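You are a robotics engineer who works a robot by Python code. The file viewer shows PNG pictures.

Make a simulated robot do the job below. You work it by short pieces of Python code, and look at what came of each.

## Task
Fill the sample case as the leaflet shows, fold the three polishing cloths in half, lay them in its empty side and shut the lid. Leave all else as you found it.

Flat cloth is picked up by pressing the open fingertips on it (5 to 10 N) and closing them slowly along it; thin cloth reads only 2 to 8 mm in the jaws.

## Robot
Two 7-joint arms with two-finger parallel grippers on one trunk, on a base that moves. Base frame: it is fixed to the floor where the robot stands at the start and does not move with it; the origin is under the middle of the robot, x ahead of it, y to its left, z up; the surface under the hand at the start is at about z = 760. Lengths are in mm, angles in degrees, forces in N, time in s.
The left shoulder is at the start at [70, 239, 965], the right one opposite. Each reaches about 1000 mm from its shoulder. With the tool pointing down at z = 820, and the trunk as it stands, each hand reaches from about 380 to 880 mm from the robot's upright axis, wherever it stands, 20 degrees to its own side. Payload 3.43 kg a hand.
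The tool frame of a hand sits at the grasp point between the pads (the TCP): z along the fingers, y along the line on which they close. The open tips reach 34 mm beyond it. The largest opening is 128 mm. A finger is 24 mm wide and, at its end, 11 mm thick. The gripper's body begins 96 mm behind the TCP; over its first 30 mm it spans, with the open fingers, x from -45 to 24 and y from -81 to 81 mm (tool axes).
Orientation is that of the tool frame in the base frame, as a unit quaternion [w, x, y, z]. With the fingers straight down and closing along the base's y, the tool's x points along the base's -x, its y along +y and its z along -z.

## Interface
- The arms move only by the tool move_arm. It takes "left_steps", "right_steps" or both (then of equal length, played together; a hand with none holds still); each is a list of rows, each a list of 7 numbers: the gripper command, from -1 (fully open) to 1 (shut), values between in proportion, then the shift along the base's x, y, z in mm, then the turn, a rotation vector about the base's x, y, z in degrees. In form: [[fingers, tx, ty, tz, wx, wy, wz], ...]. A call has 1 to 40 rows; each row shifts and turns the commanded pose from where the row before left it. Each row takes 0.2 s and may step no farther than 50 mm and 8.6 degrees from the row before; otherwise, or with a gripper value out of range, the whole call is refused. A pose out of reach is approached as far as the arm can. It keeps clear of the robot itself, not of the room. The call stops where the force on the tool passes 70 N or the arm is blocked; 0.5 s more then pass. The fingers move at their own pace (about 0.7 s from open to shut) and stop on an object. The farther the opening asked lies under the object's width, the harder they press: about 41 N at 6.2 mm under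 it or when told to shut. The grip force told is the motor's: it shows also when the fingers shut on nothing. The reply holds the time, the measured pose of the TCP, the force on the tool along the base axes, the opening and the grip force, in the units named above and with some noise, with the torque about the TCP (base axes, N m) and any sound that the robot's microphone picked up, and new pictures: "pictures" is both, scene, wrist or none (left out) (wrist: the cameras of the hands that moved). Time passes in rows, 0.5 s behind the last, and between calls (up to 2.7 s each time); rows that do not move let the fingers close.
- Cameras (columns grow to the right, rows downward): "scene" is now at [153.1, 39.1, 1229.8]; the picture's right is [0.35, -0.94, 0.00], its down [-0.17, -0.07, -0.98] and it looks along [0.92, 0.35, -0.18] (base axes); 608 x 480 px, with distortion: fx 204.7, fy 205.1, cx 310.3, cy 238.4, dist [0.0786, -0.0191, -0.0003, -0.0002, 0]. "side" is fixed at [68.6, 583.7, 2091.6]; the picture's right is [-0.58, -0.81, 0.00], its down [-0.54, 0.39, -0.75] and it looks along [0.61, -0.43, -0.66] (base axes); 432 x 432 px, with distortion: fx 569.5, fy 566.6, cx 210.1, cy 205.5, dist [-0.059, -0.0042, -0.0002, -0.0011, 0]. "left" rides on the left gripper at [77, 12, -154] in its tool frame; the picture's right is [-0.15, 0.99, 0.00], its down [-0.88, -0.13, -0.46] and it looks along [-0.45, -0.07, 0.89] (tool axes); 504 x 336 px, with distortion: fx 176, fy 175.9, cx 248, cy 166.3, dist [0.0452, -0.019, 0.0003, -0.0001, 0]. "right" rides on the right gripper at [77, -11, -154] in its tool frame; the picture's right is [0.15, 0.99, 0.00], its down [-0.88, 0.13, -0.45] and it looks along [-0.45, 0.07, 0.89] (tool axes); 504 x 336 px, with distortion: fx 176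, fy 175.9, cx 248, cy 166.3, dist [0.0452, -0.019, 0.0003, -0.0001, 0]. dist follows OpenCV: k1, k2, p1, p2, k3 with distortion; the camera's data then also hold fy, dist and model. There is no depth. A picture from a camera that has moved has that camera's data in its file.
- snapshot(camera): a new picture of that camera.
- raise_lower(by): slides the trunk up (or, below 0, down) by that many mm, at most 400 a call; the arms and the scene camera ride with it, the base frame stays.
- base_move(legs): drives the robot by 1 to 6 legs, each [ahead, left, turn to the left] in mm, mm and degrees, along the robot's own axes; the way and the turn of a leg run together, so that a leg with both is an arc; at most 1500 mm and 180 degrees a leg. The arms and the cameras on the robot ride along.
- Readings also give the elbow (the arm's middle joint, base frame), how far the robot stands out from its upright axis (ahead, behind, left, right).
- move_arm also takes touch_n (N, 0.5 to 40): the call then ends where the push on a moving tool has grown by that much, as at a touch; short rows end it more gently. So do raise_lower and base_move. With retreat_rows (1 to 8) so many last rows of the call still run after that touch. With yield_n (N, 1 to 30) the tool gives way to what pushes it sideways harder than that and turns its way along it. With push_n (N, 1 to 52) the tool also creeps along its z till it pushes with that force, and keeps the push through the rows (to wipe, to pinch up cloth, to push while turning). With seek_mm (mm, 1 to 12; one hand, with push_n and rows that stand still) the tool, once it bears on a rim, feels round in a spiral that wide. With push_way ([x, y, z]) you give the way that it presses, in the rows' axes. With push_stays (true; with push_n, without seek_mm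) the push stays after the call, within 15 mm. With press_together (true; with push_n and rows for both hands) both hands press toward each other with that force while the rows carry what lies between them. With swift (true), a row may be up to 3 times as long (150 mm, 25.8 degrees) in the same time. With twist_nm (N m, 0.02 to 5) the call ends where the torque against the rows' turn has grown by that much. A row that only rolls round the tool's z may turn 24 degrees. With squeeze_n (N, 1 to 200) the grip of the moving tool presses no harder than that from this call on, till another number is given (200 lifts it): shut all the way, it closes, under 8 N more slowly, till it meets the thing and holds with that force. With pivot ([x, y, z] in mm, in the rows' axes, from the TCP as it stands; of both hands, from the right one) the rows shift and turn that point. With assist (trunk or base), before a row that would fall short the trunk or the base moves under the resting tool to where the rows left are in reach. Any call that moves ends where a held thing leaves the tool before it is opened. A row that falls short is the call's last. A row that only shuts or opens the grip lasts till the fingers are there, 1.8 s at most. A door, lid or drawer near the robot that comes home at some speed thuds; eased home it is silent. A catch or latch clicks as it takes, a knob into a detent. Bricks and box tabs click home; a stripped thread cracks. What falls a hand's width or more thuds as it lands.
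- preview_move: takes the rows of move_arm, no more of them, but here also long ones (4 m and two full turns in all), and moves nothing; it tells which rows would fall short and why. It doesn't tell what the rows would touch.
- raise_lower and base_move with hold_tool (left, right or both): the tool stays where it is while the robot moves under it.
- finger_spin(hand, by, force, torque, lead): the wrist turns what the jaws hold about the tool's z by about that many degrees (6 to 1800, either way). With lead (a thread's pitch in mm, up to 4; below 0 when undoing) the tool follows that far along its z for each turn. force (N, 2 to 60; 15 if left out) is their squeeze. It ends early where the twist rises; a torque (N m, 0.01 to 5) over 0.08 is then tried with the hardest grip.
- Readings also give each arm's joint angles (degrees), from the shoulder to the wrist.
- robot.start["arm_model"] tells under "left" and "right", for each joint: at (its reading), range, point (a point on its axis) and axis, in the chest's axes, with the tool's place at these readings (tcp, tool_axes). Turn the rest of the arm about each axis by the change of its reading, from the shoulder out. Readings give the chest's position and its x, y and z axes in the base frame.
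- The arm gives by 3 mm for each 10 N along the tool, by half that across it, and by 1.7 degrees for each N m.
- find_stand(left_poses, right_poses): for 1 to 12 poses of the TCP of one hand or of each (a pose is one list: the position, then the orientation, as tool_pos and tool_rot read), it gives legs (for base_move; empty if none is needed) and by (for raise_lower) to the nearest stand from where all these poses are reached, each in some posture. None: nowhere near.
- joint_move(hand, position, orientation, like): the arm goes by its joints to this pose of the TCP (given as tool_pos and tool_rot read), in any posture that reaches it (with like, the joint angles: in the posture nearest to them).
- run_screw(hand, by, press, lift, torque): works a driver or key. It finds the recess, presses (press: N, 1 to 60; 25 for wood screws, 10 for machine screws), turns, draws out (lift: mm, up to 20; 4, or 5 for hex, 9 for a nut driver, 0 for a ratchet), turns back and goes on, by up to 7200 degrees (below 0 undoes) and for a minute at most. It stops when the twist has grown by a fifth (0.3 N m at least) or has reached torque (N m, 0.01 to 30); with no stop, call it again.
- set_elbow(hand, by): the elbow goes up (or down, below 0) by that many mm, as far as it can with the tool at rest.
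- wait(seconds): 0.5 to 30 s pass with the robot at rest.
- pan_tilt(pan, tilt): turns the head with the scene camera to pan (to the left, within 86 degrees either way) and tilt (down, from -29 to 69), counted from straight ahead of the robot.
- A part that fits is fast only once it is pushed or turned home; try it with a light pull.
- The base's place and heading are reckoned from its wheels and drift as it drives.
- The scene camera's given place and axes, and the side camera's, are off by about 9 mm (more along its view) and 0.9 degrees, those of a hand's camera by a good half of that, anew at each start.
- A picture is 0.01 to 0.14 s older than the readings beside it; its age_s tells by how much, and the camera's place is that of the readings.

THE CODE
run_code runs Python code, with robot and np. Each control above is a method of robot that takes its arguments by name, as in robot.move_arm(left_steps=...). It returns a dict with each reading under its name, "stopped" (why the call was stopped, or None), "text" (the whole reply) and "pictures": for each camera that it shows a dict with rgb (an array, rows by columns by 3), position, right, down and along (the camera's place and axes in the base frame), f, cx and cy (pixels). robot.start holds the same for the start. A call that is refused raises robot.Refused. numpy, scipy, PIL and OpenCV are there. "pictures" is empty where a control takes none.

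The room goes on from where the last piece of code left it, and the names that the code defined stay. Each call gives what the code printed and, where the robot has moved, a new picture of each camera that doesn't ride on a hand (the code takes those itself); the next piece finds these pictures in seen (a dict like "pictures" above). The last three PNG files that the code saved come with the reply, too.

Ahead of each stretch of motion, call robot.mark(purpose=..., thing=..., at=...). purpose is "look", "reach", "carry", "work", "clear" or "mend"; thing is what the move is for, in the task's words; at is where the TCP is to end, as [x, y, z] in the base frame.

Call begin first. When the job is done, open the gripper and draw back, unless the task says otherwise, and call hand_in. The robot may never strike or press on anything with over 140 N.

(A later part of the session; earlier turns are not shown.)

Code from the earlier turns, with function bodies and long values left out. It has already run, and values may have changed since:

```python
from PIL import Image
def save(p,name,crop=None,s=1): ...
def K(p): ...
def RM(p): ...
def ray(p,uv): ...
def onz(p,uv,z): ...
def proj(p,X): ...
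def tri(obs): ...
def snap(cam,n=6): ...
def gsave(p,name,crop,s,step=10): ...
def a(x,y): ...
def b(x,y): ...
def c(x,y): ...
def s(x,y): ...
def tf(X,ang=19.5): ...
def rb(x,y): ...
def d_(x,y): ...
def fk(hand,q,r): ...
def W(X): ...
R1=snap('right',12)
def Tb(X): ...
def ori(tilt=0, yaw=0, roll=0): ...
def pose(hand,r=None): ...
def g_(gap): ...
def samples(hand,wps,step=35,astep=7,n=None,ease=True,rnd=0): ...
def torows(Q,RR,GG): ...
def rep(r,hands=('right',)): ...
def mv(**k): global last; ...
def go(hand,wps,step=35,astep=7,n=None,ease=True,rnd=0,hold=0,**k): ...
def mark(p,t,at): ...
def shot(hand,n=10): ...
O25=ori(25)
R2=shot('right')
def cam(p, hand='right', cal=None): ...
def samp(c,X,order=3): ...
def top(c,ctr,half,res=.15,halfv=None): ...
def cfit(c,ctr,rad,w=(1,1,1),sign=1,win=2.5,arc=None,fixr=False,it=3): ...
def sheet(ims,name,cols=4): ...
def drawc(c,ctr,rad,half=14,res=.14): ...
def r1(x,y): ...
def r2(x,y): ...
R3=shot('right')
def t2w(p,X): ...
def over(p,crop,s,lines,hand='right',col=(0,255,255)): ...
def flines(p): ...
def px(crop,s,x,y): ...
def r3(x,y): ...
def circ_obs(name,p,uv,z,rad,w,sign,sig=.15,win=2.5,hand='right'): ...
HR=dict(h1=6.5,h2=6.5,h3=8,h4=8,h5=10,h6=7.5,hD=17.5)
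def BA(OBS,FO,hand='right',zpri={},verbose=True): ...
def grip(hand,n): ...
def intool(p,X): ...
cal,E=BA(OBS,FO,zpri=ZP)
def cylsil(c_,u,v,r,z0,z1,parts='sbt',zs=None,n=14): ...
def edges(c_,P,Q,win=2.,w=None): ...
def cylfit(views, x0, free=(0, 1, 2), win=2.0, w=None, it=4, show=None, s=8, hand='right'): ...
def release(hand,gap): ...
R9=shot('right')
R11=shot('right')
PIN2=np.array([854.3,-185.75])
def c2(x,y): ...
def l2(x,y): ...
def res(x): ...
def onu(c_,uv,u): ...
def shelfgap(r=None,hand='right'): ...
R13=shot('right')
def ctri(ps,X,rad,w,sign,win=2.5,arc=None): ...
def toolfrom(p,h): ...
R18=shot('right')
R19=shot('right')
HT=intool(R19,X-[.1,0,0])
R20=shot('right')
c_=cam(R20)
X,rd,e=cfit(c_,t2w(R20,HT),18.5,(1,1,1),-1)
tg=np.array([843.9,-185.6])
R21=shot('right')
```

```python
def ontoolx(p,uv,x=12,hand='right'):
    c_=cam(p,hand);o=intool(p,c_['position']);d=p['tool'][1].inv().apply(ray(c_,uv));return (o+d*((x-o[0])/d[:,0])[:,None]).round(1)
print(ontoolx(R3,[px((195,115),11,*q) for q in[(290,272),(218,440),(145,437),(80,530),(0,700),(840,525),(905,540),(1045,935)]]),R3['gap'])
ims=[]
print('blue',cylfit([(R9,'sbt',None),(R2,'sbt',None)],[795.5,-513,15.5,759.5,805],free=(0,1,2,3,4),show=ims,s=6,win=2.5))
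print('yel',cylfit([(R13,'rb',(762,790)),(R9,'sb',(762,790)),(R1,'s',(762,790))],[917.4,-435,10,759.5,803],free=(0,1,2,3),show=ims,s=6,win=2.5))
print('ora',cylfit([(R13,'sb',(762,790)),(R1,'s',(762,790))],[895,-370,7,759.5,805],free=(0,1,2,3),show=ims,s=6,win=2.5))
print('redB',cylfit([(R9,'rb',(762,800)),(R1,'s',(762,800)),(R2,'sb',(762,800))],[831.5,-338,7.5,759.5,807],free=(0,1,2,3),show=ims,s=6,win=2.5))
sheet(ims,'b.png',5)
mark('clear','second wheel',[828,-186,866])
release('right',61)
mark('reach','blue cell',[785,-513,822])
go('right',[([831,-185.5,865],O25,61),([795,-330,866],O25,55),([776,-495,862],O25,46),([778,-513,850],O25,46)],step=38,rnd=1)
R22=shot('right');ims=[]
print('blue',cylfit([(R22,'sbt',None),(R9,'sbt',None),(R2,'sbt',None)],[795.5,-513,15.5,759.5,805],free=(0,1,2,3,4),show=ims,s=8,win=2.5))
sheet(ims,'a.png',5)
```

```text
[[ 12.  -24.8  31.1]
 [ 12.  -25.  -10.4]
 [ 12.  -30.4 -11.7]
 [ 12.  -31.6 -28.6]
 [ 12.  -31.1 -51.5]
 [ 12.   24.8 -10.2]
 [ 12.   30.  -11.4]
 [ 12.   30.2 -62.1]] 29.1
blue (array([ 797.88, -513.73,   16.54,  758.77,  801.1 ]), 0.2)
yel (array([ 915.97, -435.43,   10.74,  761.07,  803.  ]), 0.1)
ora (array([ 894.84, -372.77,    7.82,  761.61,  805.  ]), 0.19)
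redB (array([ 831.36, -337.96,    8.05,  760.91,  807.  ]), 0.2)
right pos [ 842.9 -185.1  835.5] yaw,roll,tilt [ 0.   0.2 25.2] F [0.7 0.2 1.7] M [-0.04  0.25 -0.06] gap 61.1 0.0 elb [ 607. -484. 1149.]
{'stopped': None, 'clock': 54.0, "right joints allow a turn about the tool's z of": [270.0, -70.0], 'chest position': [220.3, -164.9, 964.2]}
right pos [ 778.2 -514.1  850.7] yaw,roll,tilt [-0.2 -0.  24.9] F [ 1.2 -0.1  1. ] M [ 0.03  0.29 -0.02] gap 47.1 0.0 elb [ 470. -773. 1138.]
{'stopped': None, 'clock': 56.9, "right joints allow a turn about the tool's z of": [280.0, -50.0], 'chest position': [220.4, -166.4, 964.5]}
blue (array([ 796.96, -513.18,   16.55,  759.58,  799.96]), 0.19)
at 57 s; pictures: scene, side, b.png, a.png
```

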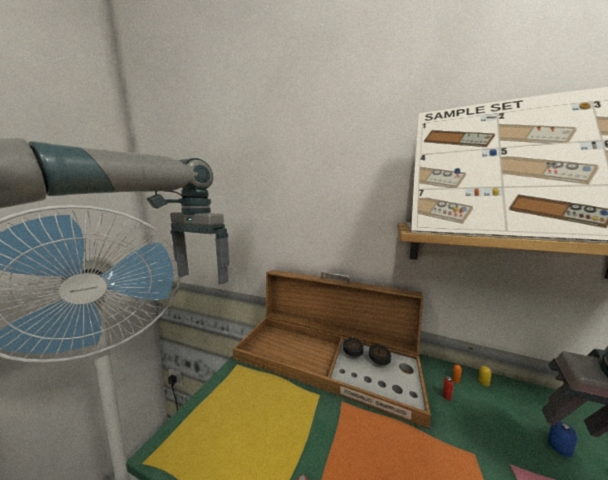

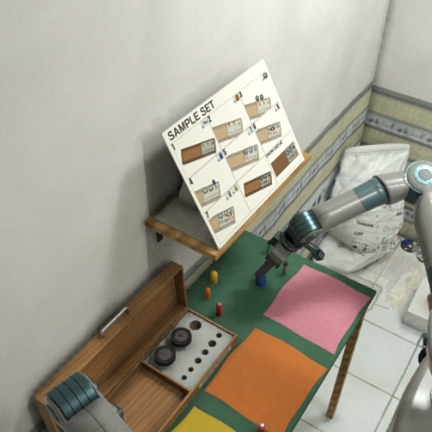

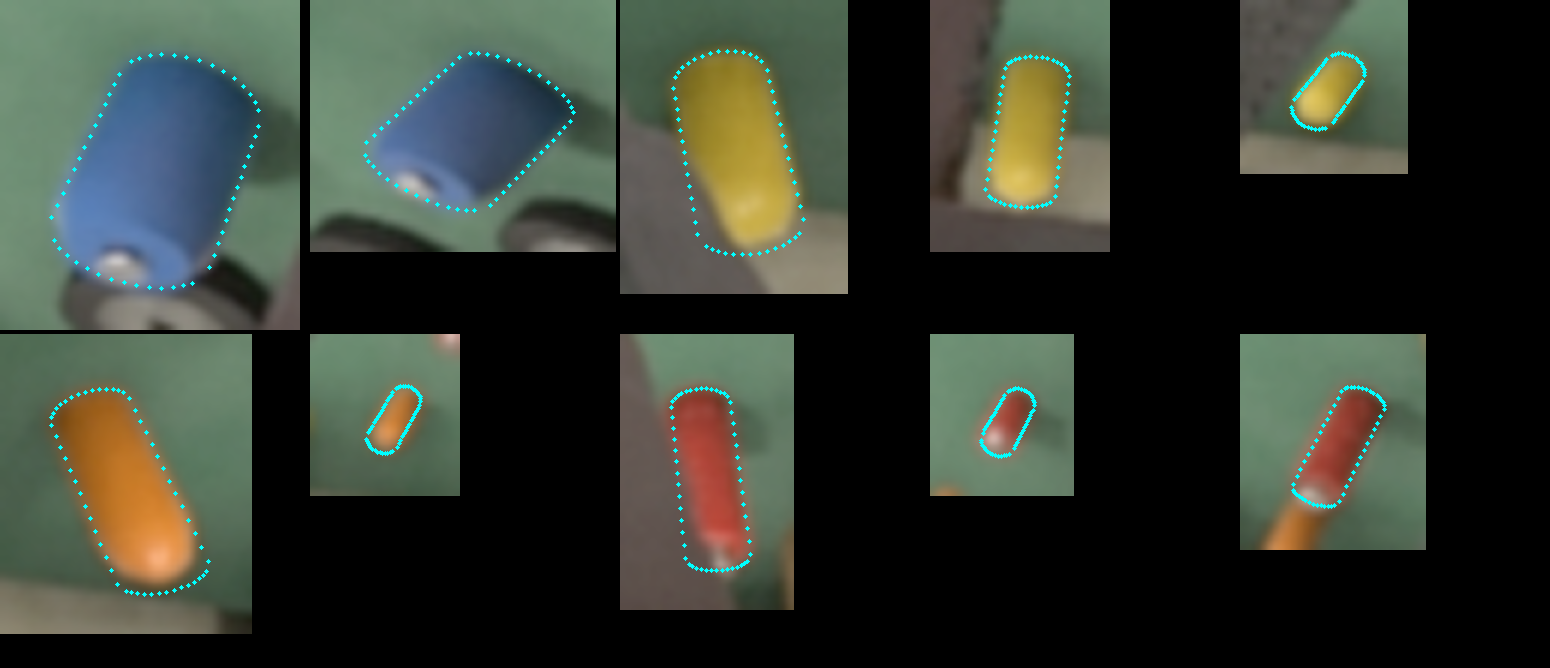

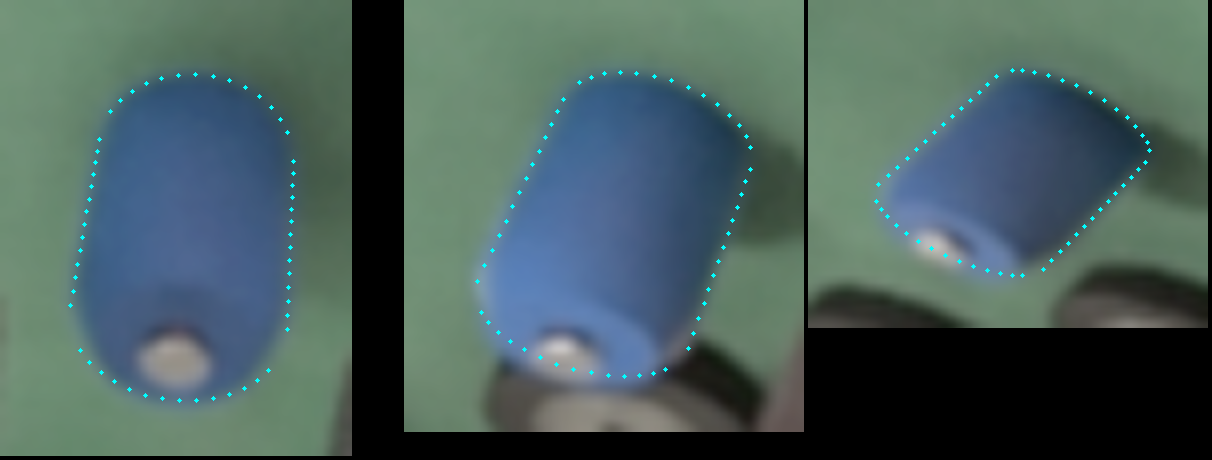

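```python
print(ctri([R13,R22,R9],[795.5,-513,806],4.5,(1,0,-.7),-1,2))
print(ctri([R13,R22],[795.5,-513,806],4.5,(1,0,-.7),-1,2))
ims=[]
for z in(762,765,768): ims.append(drawc(cam(R11),[854.7,-251.7,z],17.2,30,.18))
sheet(ims,'b.png')
go('right',[([784,-513,835],O25,44),([787,-513,817.5],O25,44)],step=12)
R23=shot('right');ims=[]
print(ctri([R13,R22,R23],[795.5,-513,806],4.5,(1,0,-.7),-1,2))
print('blue',cylfit([(R23,'b',None),(R22,'sb',(763,793)),(R9,'sb',(763,793))],[795.5,-513,16.3,759.5,800],free=(0,1,2,3),show=ims,s=8,win=2.5))
gsave(R23,'a.png',(170,90,330,200),6,step=10)
```

```text
(array([ 796.7, -513.2,  807.8]), [[-0.1, -0.2], [-0.0, -0.0], [0.1, 0.2]])
(array([ 796.9, -513.1,  807.7]), [[-0.1, -0.0], [0.0, 0.0]])
right pos [ 787.2 -512.9  817.6] yaw,roll,tilt [ 0.3 -0.1 24.9] F [ 0.8 -0.3  1.8] M [0.06 0.29 0.  ] gap 43.9 0.1 elb [ 484. -775. 1111.]
{'stopped': None, 'clock': 58.3, "right joints allow a turn about the tool's z of": [290.0, -60.0], 'chest position': [220.5, -166.3, 964.5]}
(array([ 796.9, -513.1,  807.7]), [[-0.1, -0.0], [0.0, 0.0], [0.0, 0.0]])
blue (array([ 796.34, -513.1 ,   16.63,  760.27,  800.  ]), 0.1)
at 58 s; pictures: scene, side, b.png, a.png
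```

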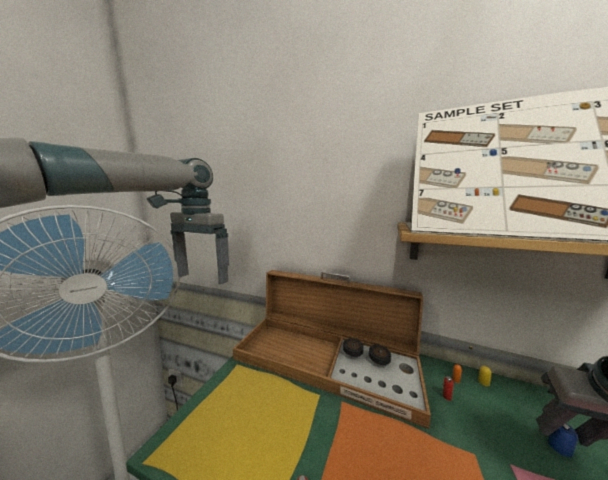

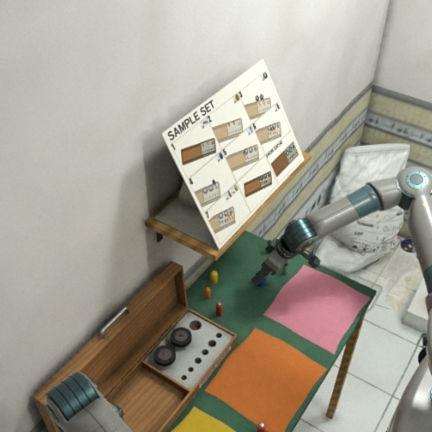

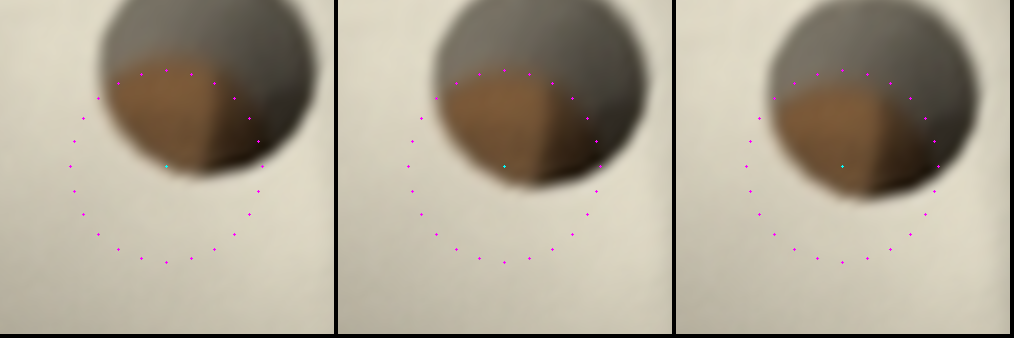

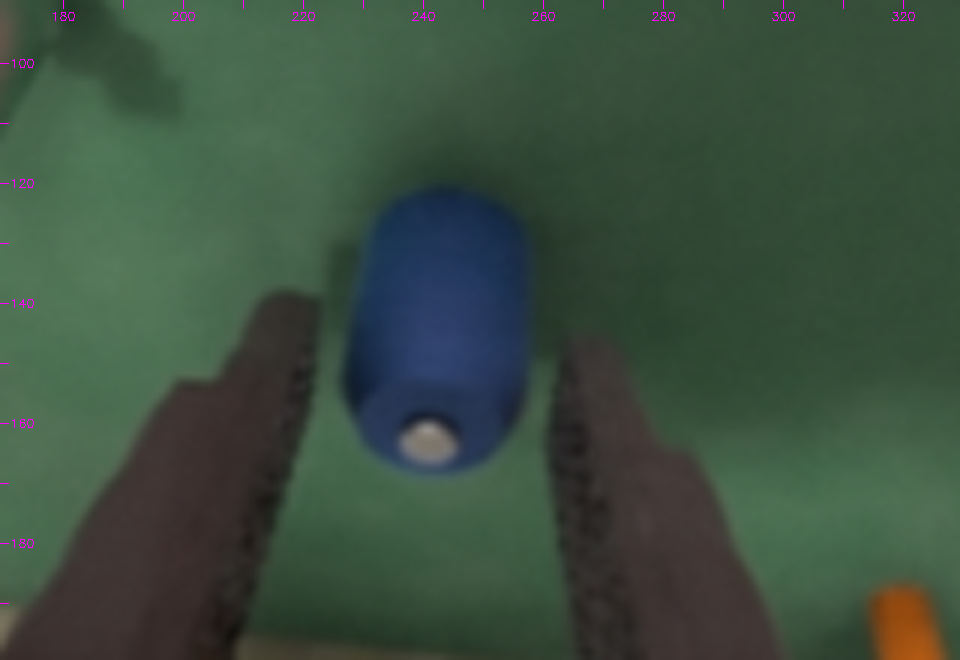

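```python
grip('right',22)
R24=shot('right');c_=cam(R24);X,rd,e=cfit(c_,[796.9,-513.1,807.7],4.5,(1,0,-.7),-1,2);print(X,rd,e)
xb,_=cylfit([(R24,'b',None)],[796.5,-513.1,16.6,759.8,800],free=(0,1));print(xb)
HT=intool(R24,X);HB=intool(R24,[X[0]-.2,X[1],759.8]);print(HT,HB)
HD=np.array([854.7,-251.8]);tg=HD-O25.apply(HB)[:2];print(tg)
mark('carry','blue cell',[*tg,823.5])
go('right',[([783,-508,850],O25),([778,-430,864],O25),([782,-275,864],O25),([825,-252,858],O25),([*tg,849],O25)],step=34,rnd=1)
print('shelf gap',shelfgap())
R25=shot('right');gsave(R25,'a.png',(170,90,330,200),7,step=10)
c_=cam(R25);X,rd,e=cfit(c_,t2w(R25,HT),4.5,(1,0,-.7),-1,2);print(intool(R25,X),rd,e,'bottom',t2w(R25,HB))
print(cylfit([(R25,'b',None)],[*t2w(R25,HB)[:2],16.6,t2w(R25,HB)[2],830],free=(0,1)))
for k in('h4','h5','h6'): print(k,cfit(c_,E[k],HR[k]+.7,(1,1,1),1)[0]-E[k])
print(cfit(c_,[*HD,784.4],17.2,(1,1,1),1,arc=np.arange(125,236,5),fixr=True))
```

```text
right pos [ 786.7 -512.9  817.5] yaw,roll,tilt [ 0.3 -0.  25.1] F [ 0.9 -1.   1.4] M [0.16 0.28 0.04] gap 32.5 20.6 elb [ 484. -776. 1110.]
{'stopped': None, 'clock': 59.8, "right joints allow a turn about the tool's z of": [290.0, -60.0], 'chest position': [220.4, -166.4, 964.5]}
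[ 796.79777118 -513.05738644  807.7       ] 4.734680289005865 0.14832252248070787
[ 796.51 -512.97   16.6   759.8   800.  ]
[-4.98713017 -0.17532582 13.15348097] [15.49475341 -0.14000057 56.45407216]
[ 844.88449383 -251.65999943]
right pos [ 845.8 -250.5  848.7] yaw,roll,tilt [-0.3 -0.1 25. ] F [ 0.7 -0.4  0.4] M [ 0.06  0.16 -0.01] gap 32.5 20.0 elb [ 601. -548. 1146.]
{'stopped': None, 'clock': 62.8, "right joints allow a turn about the tool's z of": [270.0, -70.0], 'chest position': [220.4, -165.2, 965.0]}
shelf gap 26
[-5.31462298 -0.05817324 13.30613184] 4.569304910665056 0.15403140715951924 bottom [ 855.64369869 -250.83045304  790.99333781]
(array([ 854.9 , -250.45,   16.6 ,  790.99,  830.  ]), 0.21)
h4 [-0.25586388  0.24577613  0.        ]
h5 [-0.23167018  0.21409191  0.        ]
h6 [-0.19291238  0.41324192  0.        ]
(array([ 854.36984845, -251.86273277,  784.4       ]), 17.2, np.float64(0.09793696757127535))
at 63 s; pictures: scene, side, a.png
```

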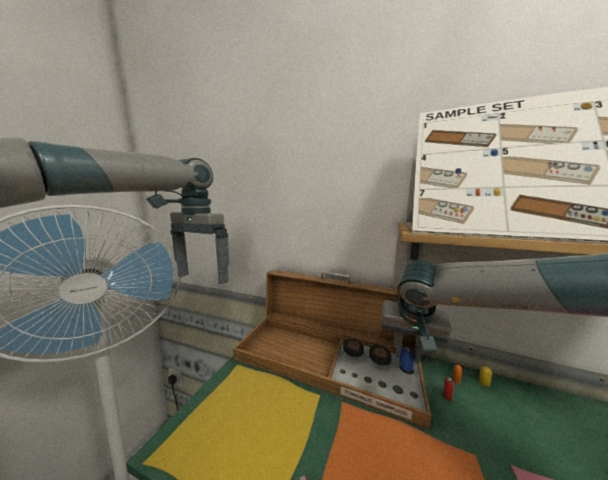

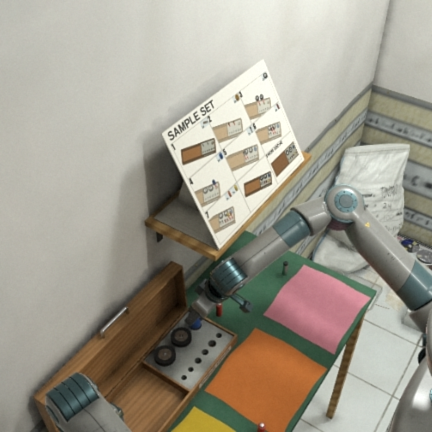

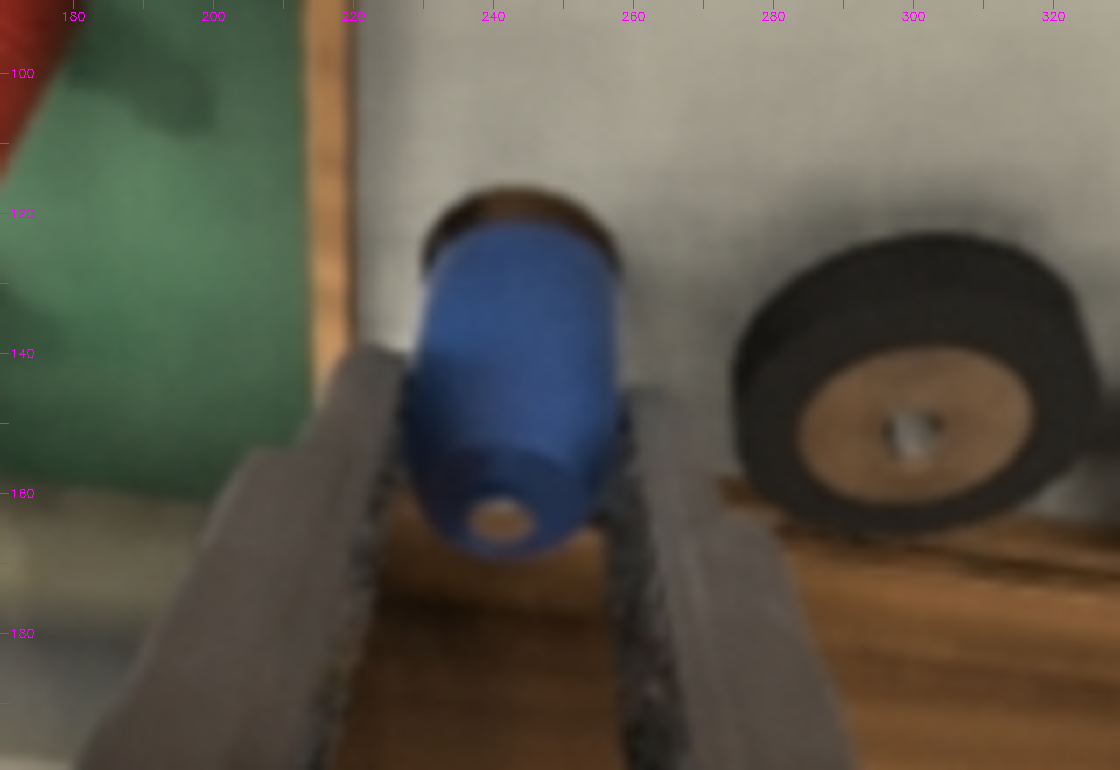

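```python
c_=cam(R25);print(onz(c_,[px((170,90),7,310,200),px((170,90),7,350,200),px((170,90),7,315,340),px((170,90),7,350,340)],793).round(1))
tg=np.array([844.9,-251.5])
go('right',[([*tg,845],O25),([*tg,830],O25)],step=3.5,ease=False,touch_n=5)
R26=shot('right');gsave(R26,'a.png',(170,90,330,200),7,step=10)
```

```text
[[ 839.6 -286.7  793. ]
 [ 838.4 -280.4  793. ]
 [ 869.6 -286.3  793. ]
 [ 868.4 -280.1  793. ]]
right pos [ 844.5 -251.2  829.9] yaw,roll,tilt [ 0.1 -0.2 24.9] F [ 0.8 -0.2  1.4] M [ 0.05  0.25 -0.01] gap 32.5 19.6 elb [ 605. -550. 1136.]
{'stopped': None, 'clock': 64.5, "right joints allow a turn about the tool's z of": [270.0, -70.0], 'chest position': [220.5, -165.1, 965.0]}
at 64 s; pictures: scene, side, a.png
```

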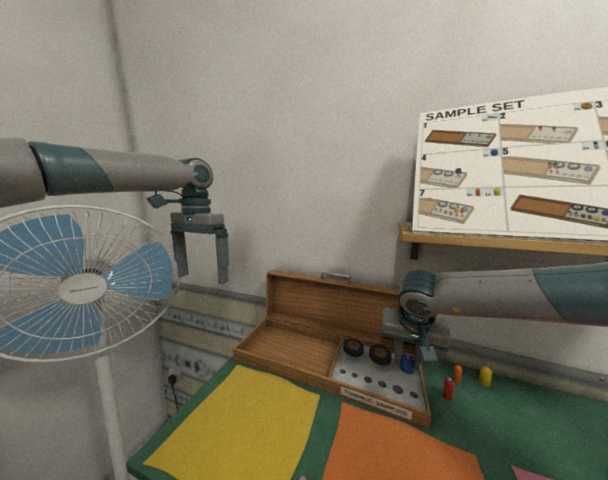

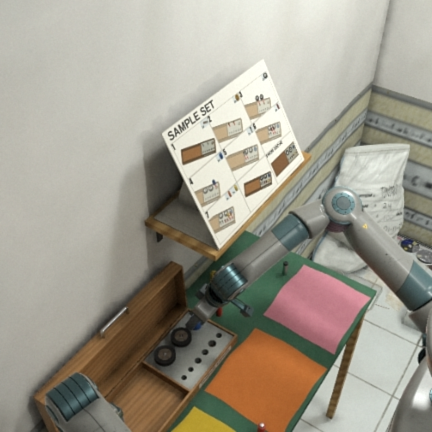

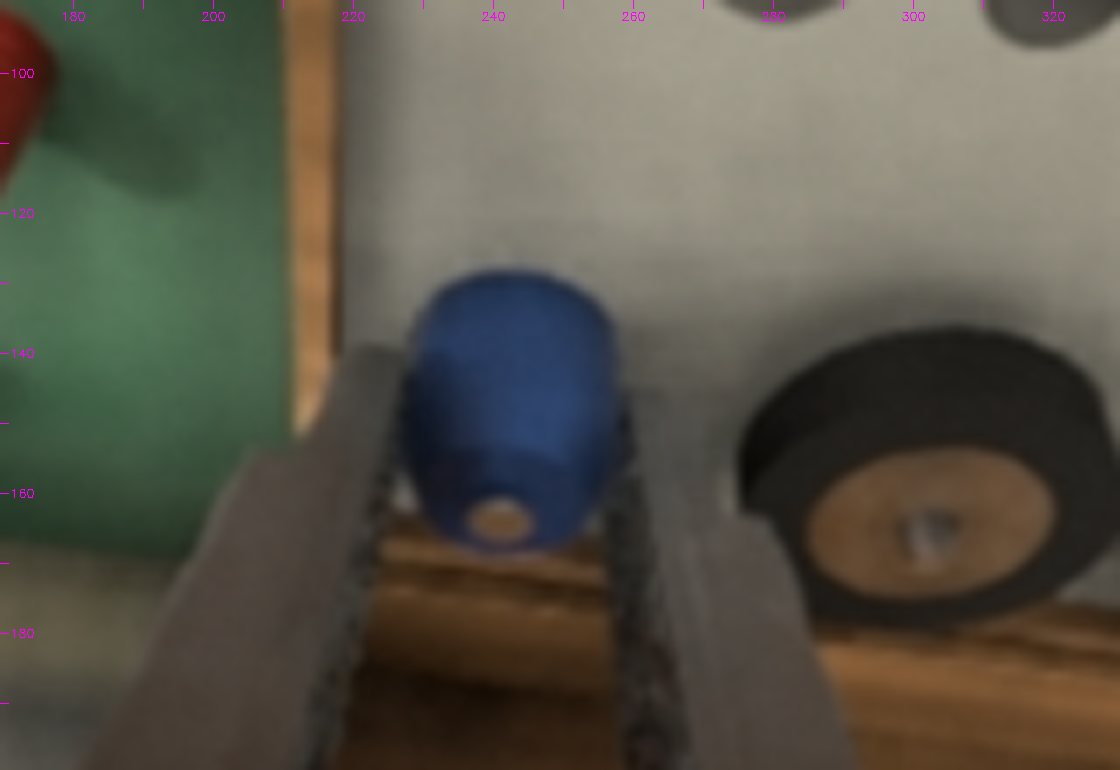

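```python
mark('clear','blue cell',[830,-252,862])
release('right',39)
mark('reach','first vial',[745,-589,823])
go('right',[([832,-252,862],O25,39),([790,-400,864],O25,32),([738,-575,862],O25,28),([736,-589,851],O25,28)],step=40,rnd=1)
R27=shot('right');gsave(R27,'a.png',(150,90,330,210),6,step=10)
ims=[]
for p in (R9,R22,R27): ims.append(drawc(cam(p),[755.4,-588.8,810],7.5,20,.14))
for p in (R9,R13,R18,R22,R27): ims.append(drawc(cam(p),[842.6,-638.8,810],7.5,20,.14))
sheet(ims,'b.png')
```

```text
right pos [ 844.9 -251.9  829.8] yaw,roll,tilt [ 0.2  0.2 24.7] F [ 0.9 -0.3  1.5] M [ 0.07  0.26 -0.01] gap 38.5 0.1 elb [ 606. -551. 1135.]
{'stopped': None, 'clock': 65.0, "right joints allow a turn about the tool's z of": [270.0, -70.0], 'chest position': [220.5, -165.2, 965.0]}
right pos [ 735.8 -588.6  851.2] yaw,roll,tilt [ 0.1  0.  25. ] F [ 1.7 -0.8  1.4] M [0.15 0.39 0.02] gap 28.6 0.1 elb [ 404. -836. 1094.]
{'stopped': None, 'clock': 68.6, "right joints allow a turn about the tool's z of": [290.0, -50.0], 'chest position': [220.2, -166.6, 964.9]}
at 69 s; pictures: scene, side, a.png, b.png
```

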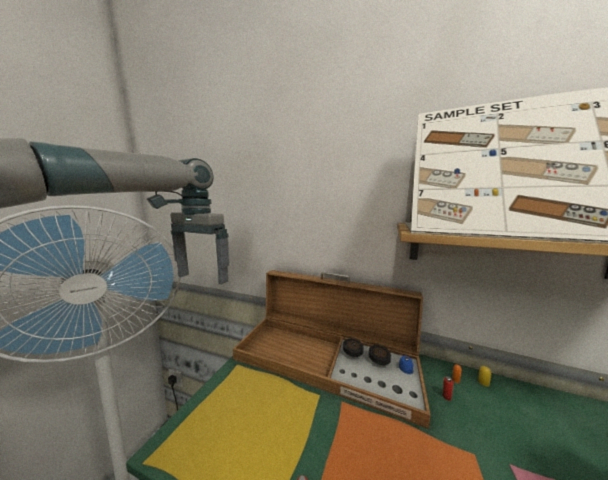

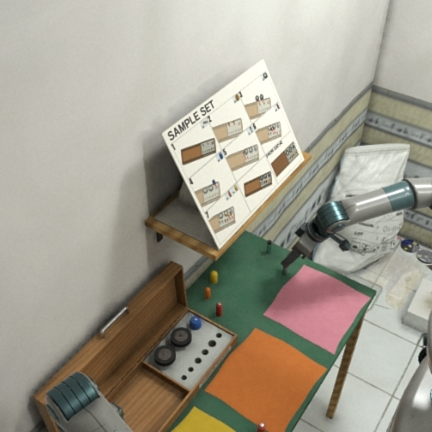

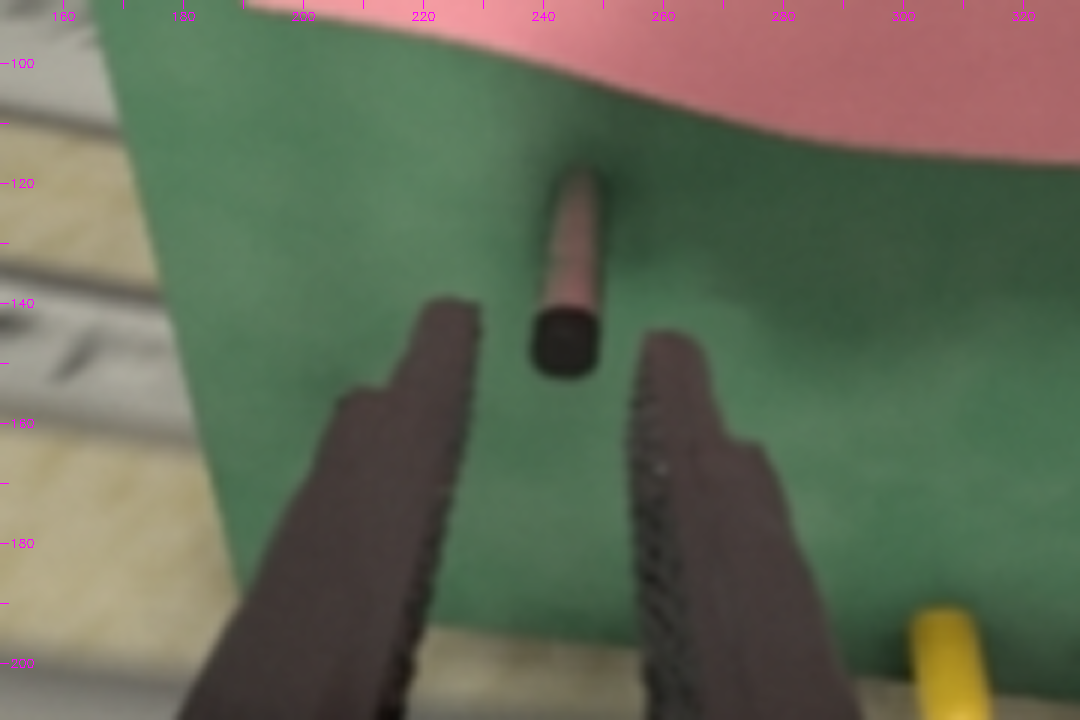

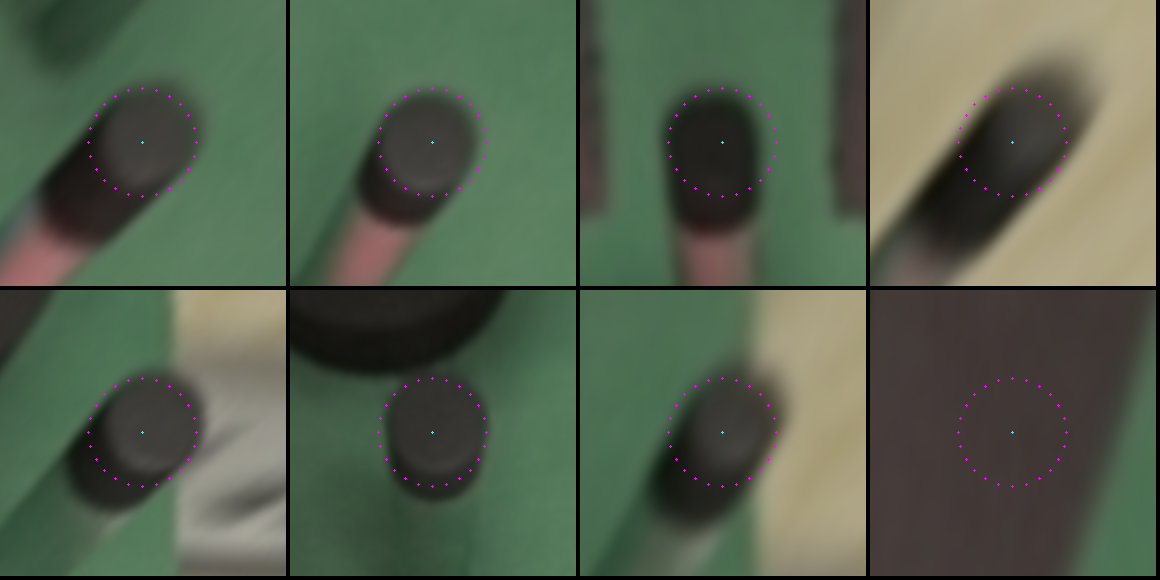

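```python
ims=[]
VP,_=cylfit([(R9,'sbt',None),(R22,'sbt',None),(R27,'sbt',None)],[754.5,-587.3,6.8,805,811],free=(0,1,2,3,4),show=ims,s=10,win=1.6,w=(.5,1,.5));print(VP,_)
VG,_=cylfit([(R13,'sbt',None),(R18,'sb',None),(R22,'sbt',None)],[842.6,-639,6.8,805,811],free=(0,1,2,3,4),show=ims,s=10,win=1.6,w=(.5,1,.5));print(VG,_)
sheet(ims,'b.png',6)
```

```text
[ 753.88 -587.09    6.89  804.89  812.16] 0.1
[ 842.98 -639.22    7.    804.44  811.5 ] 0.1
at 69 s; pictures: none, as the robot has not moved
```

```python
go('right',[([741,-587.2,838],O25,24),([743.6,-587.1,825],O25,24)],step=12)
R28=shot('right')
print(cylfit([(R28,'st',None)],VP,free=(0,1),win=1.6,w=(.5,1,.5)))
grip('right',12)
R29=shot('right');gsave(R29,'b.png',(200,100,290,190),7,step=10)
x,_=cylfit([(R29,'bt',None)],VP,free=(0,1),win=1.6,w=(.5,1,.5));print(x,_)
```

```text
right pos [ 743.5 -587.4  824.9] yaw,roll,tilt [ 0.1  0.2 25.4] F [ 1.  -0.4  0.7] M [0.07 0.25 0.02] gap 24.7 0.1 elb [ 412. -835. 1083.]
{'stopped': None, 'clock': 70.0, "right joints allow a turn about the tool's z of": [290.0, -50.0], 'chest position': [220.2, -166.6, 964.9]}
(array([ 753.74, -587.13,    6.89,  804.89,  812.16]), 0.1)
right pos [ 743.1 -586.9  824.7] yaw,roll,tilt [-0.1  0.  25.3] F [ 1.2 -0.4  1.1] M [0.06 0.3  0.01] gap 13.5 11.0 elb [ 412. -833. 1088.]
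{'stopped': None, 'clock': 71.1, "right joints allow a turn about the tool's z of": [290.0, -50.0], 'chest position': [220.2, -166.6, 964.6]}
[ 753.77 -587.28    6.89  804.89  812.16] 0.11
at 71 s; pictures: scene, side, b.png
```

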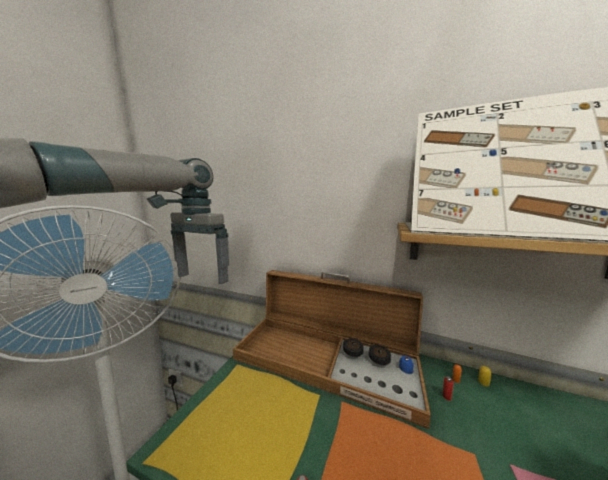

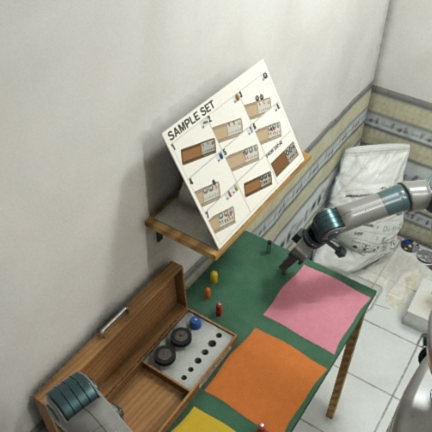

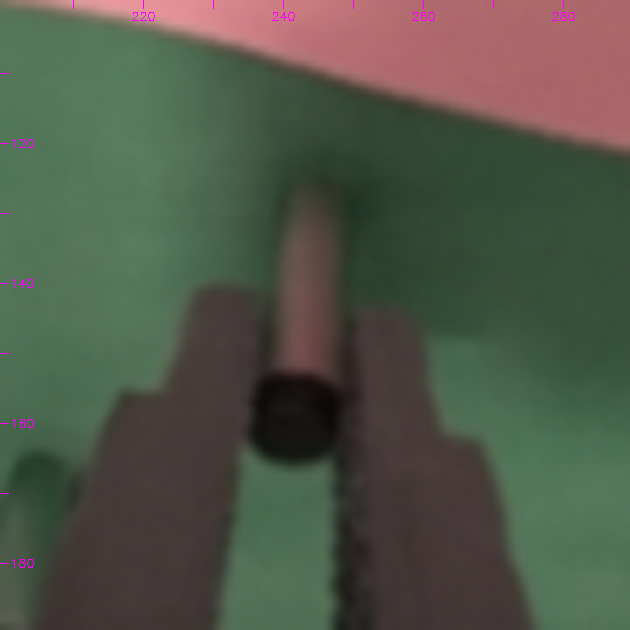

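```python
HT=intool(R29,[x[0],x[1],812.1]);HB=intool(R29,[x[0],x[1],759.8]);print(HT,HB)
H={k:E[k][:2]+[0,.25] for k in HR}
tg=H['h1']-O25.apply(HB)[:2];print(tg)
mark('carry','first vial',[*tg,831])
go('right',[([745,-580,858],O25),([755,-460,872],O25),([766,-140,870],O25),([*tg,858],O25)],step=38,rnd=1)
R30=shot('right',16);gsave(R30,'a.png',(200,100,290,180),10,step=10)
def held(p,HT,HB,r,hole,hr):
    c_=cam(p);t=t2w(p,HT);bt=t2w(p,HB);print('pred top',t.round(2),'bottom',bt.round(2))
    X,rd,e=cfit(c_,[*H[hole],784.7],hr,(1,1,1),1,arc=np.arange(115,246,5),fixr=True,win=2);print('hole',X.round(2),'nominal',H[hole].round(2))
    return t,bt
t,bt=held(R30,HT,HB,6.5,'h1',7.4)
print(cylfit([(R30,'bt',None)],[*t[:2],6.89,t[2]-7.2,t[2]],free=(0,1),win=1.6,w=(.5,1,.5)))
for k in('h2','h3'): print(k,cfit(cam(R30),E[k],HR[k]+.9,(1,1,1),1)[0][:2]-H[k])
Image.fromarray(over(R30,(220,105,270,175),12,[[q] for q in cylsil(cam(R30),*bt[:2],6.5,bt[2],t[2]-7,'sb')[0]])).save('b.png')
```

```text
[-4.2536614  -0.33840261 15.95003953] [18.10793261 -0.35617812 63.22845741]
[768.72257135 -98.11821449]
right pos [769.1 -98.  858.1] yaw,roll,tilt [ 0.1 -0.3 24.8] F [ 1.6 -0.9  1.1] M [0.16 0.35 0.02] gap 13.5 10.7 elb [ 597. -418. 1165.]
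{'stopped': None, 'clock': 74.9, "right joints allow a turn about the tool's z of": [270.0, -80.0], 'chest position': [220.1, -164.7, 964.9]}
pred top [779.64 -98.43 845.41] bottom [779.17 -98.73 793.11]
hole [778.75 -98.49 784.7 ] nominal [779.03 -98.47]
(array([779.9 , -98.09,   6.89, 838.21, 845.41]), 0.09)
h2 [-0.42038884 -0.15499677]
h3 [-0.31757916  0.07174915]
at 75 s; pictures: scene, side, a.png, b.png
```

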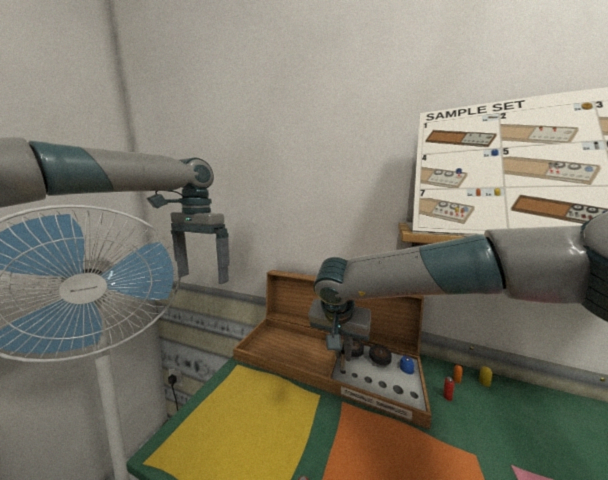

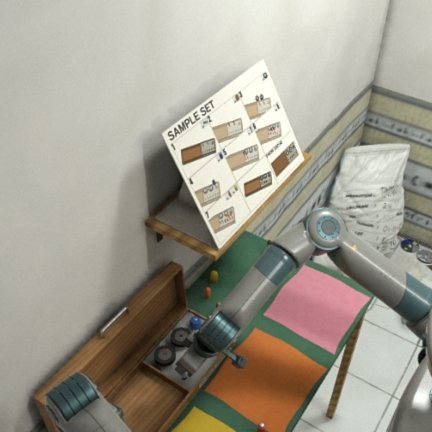

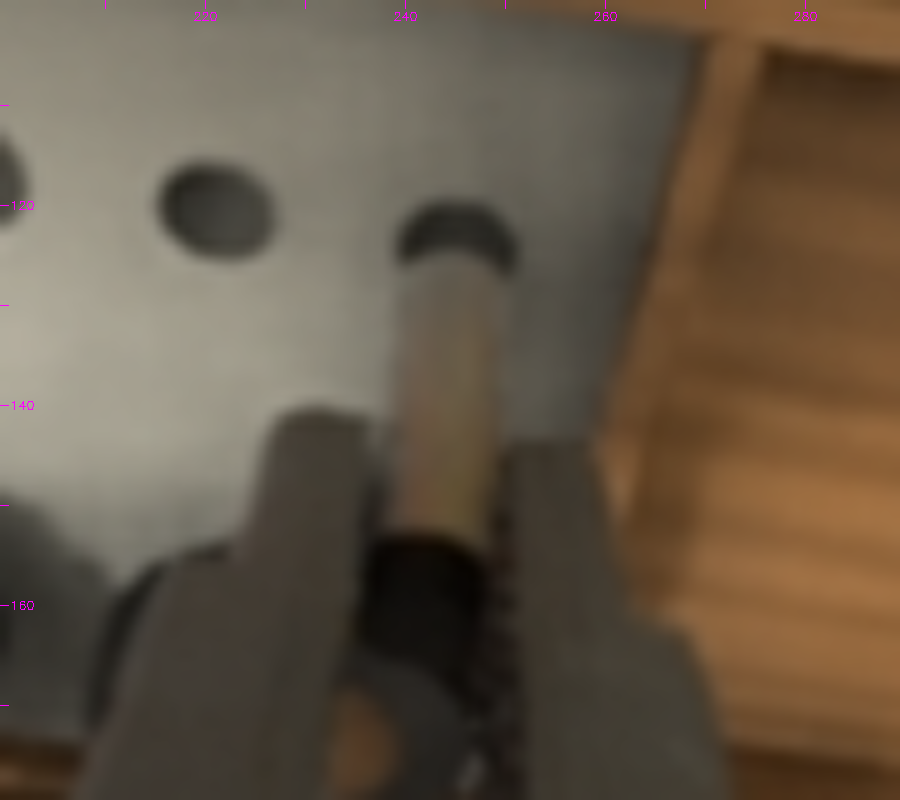

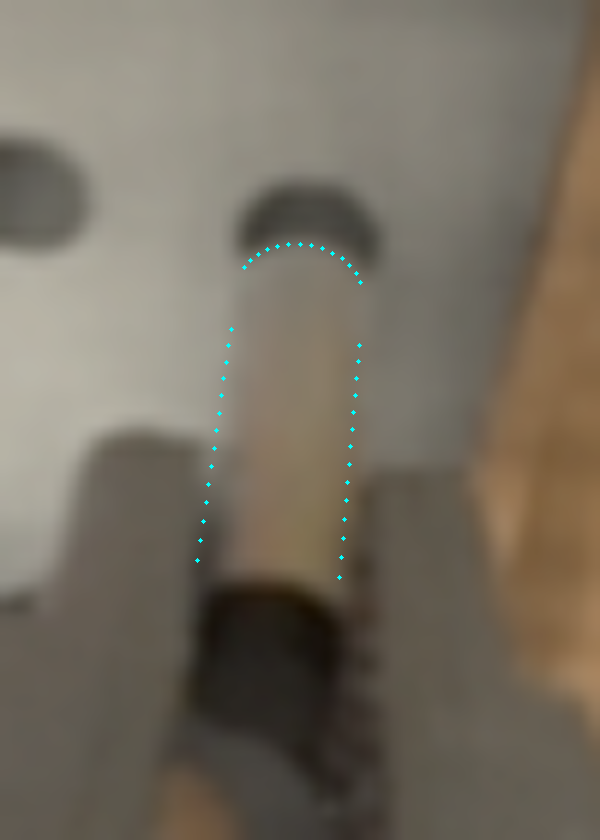

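```python
tg=np.array([768.6,-98.1])
go('right',[([*tg,854],O25),([*tg,831.5],O25)],step=3.5,ease=False,touch_n=4)
R31=shot('right');gsave(R31,'a.png',(200,100,290,180),8,step=10)
```

```text
right pos [768.4 -98.4 831.9] yaw,roll,tilt [-0.3  0.3 25.1] F [ 1.3 -0.5  1. ] M [0.09 0.33 0.02] gap 13.5 11.6 elb [ 603. -417. 1152.]
{'stopped': None, 'clock': 77.8, "right joints allow a turn about the tool's z of": [260.0, -80.0], 'chest position': [220.1, -164.6, 964.9]}
at 78 s; pictures: scene, side, a.png
```

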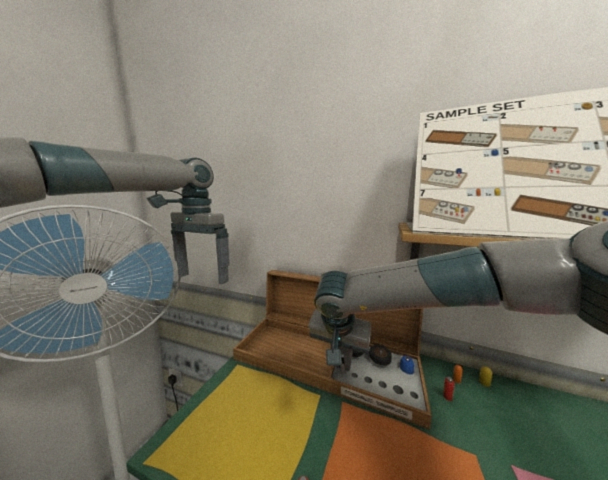

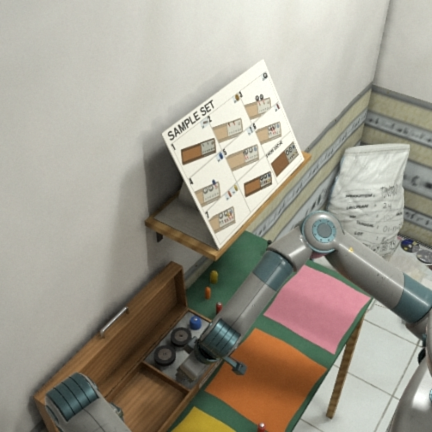

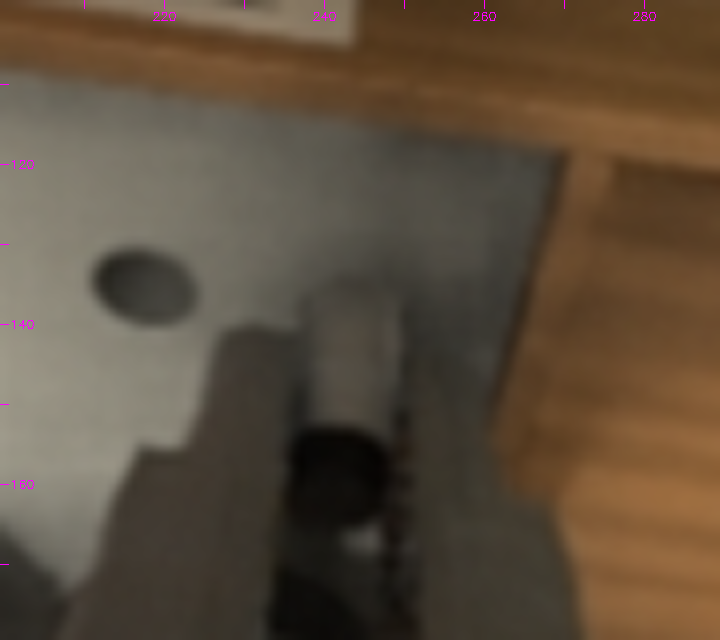

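```python
mark('clear','first vial',[756,-98.4,866])
release('right',21)
mark('reach','second vial',[832.5,-639.2,825])
go('right',[([757,-98.4,870],O25,21),([775,-330,868],O25,26),([818,-625,860],O25,26),([826,-639.2,849],O25,26)],step=42,rnd=1)
print(shelfgap())
R32=shot('right');gsave(R32,'a.png',(200,100,290,180),8,step=10)
ims=[]
VG,_=cylfit([(R13,'sbt',None),(R18,'sb',None),(R32,'sbt',None)],VG,free=(0,1,2,3,4),show=ims,s=10,win=1.6,w=(.5,1,.5));print(VG,_)
print(cylfit([(R32,'sbt',None)],[*VG[:2],6.89,804.9,812.1],free=(0,1),win=1.6,w=(.5,1,.5)))
```

```text
right pos [768.9 -98.8 831.8] yaw,roll,tilt [-0.2  0.2 25. ] F [ 1.3 -0.6  1. ] M [0.12 0.31 0.02] gap 21.6 0.1 elb [ 603. -417. 1152.]
{'stopped': None, 'clock': 78.4, "right joints allow a turn about the tool's z of": [260.0, -80.0], 'chest position': [220.1, -164.6, 964.9]}
right pos [ 825.8 -639.4  848.8] yaw,roll,tilt [ 0.3 -0.  25.1] F [ 1.1 -0.1  1.6] M [ 0.03  0.33 -0.02] gap 24.4 0.1 elb [ 436. -820. 1089.]
{'stopped': None, 'clock': 82.4, "right joints allow a turn about the tool's z of": [310.0, -30.0], 'chest position': [220.4, -166.6, 965.4]}
41
[ 843.02 -639.2     6.97  804.3   811.42] 0.1
(array([ 842.25, -639.18,    6.89,  804.9 ,  812.1 ]), 0.1)
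at 82 s; pictures: scene, side, a.png
```

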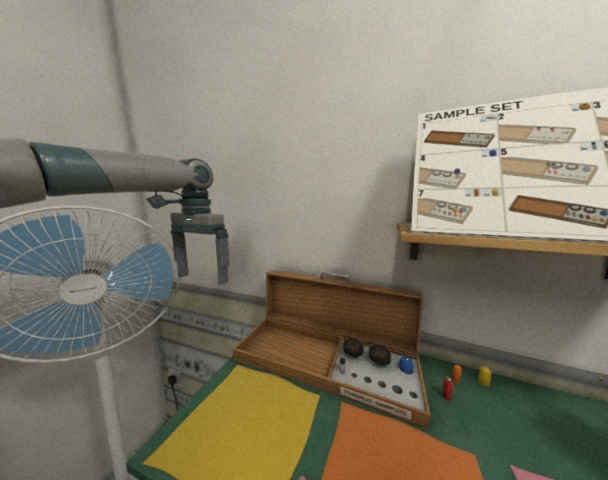

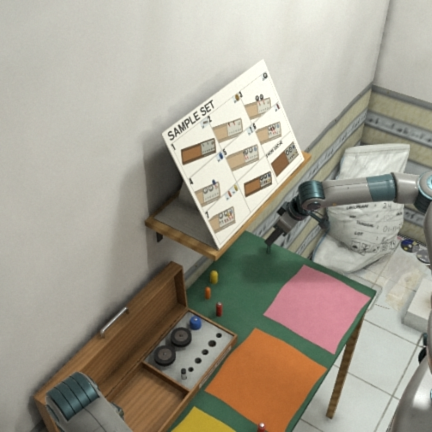

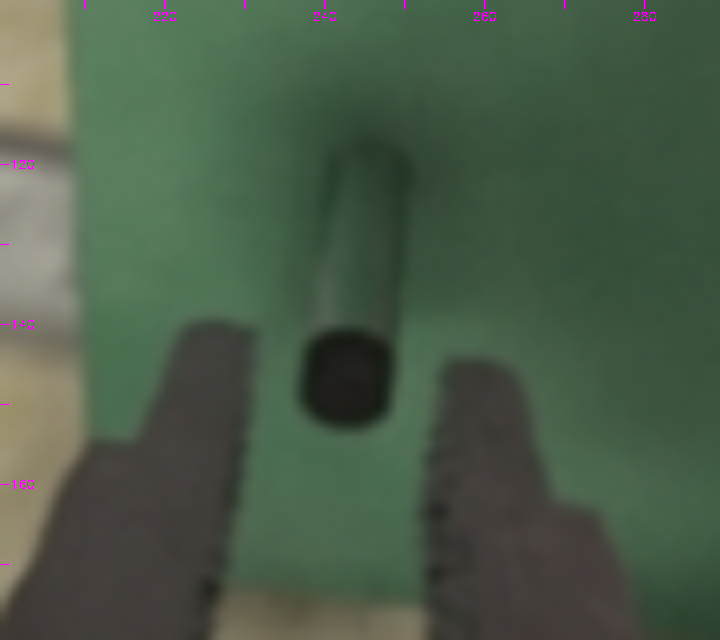

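```python
go('right',[([830,-639.2,837],O25,24.4),([832.5,-639.2,824.6],O25,24.4)],step=12)
grip('right',12)
R33=shot('right')
x,_=cylfit([(R33,'bt',None)],[842.8,-639.2,6.92,804.5,811.7],free=(0,1),win=1.6,w=(.5,1,.5));print(x,_)
HT=intool(R33,[x[0],x[1],811.7]);HB=intool(R33,[x[0],x[1],759.5]);print(HT,HB)
tg=H['h2']-[.3,0]-O25.apply(HB)[:2];print(tg)
mark('carry','second vial',[*tg,831])
go('right',[([822,-630,855],O25),([775,-480,872],O25),([768,-170,870],O25),([*tg,858],O25)],step=38,rnd=1)
R34=shot('right',16)
t,bt=held(R34,HT,HB,6.5,'h2',7.4)
for k in('h3','h4'): print(k,cfit(cam(R34),E[k],HR[k]+.9,(1,1,1),1)[0][:2]-H[k])
Image.fromarray(over(R34,(205,105,285,175),12,[[q] for q in cylsil(cam(R34),*bt[:2],6.5,bt[2],t[2]-7,'sb')[0]])).save('b.png')
```

```text
right pos [ 832.5 -639.7  824.9] yaw,roll,tilt [-0.3 -0.1 25. ] F [ 0.3 -0.3  1.6] M [0.06 0.18 0.02] gap 24.4 0.2 elb [ 445. -816. 1083.]
{'stopped': None, 'clock': 83.9, "right joints allow a turn about the tool's z of": [310.0, -30.0], 'chest position': [220.5, -166.6, 965.9]}
right pos [ 833.  -639.3  824.8] yaw,roll,tilt [-0.3 -0.2 24.9] F [ 0.4 -0.7  1.7] M [0.1  0.25 0.02] gap 13.5 10.8 elb [ 445. -815. 1084.]
{'stopped': None, 'clock': 85.1, "right joints allow a turn about the tool's z of": [310.0, -30.0], 'chest position': [220.5, -166.6, 965.9]}
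[ 843.45 -639.68    6.92  804.5   811.7 ] 0.1
[-3.9915843  -0.24578455 16.29773809] [ 1.79912460e+01 -3.94812731e-02  6.36427759e+01]
[ 768.49088462 -128.39453366]
right pos [ 768.3 -128.   858.3] yaw,roll,tilt [-0.   0.1 25.2] F [ 0.8 -0.7  1. ] M [0.13 0.22 0.02] gap 13.5 10.3 elb [ 597. -448. 1170.]
{'stopped': None, 'clock': 88.9, "right joints allow a turn about the tool's z of": [260.0, -80.0], 'chest position': [220.1, -164.6, 964.9]}
pred top [ 778.89 -128.24  845.26] bottom [ 779.18 -127.92  793.06]
hole [ 779.33 -128.31  784.7 ] nominal [ 779.38 -128.43]
h3 [-0.00667929  0.03564985]
h4 [-0.02750578  0.14396063]
at 89 s; pictures: scene, side, b.png
```

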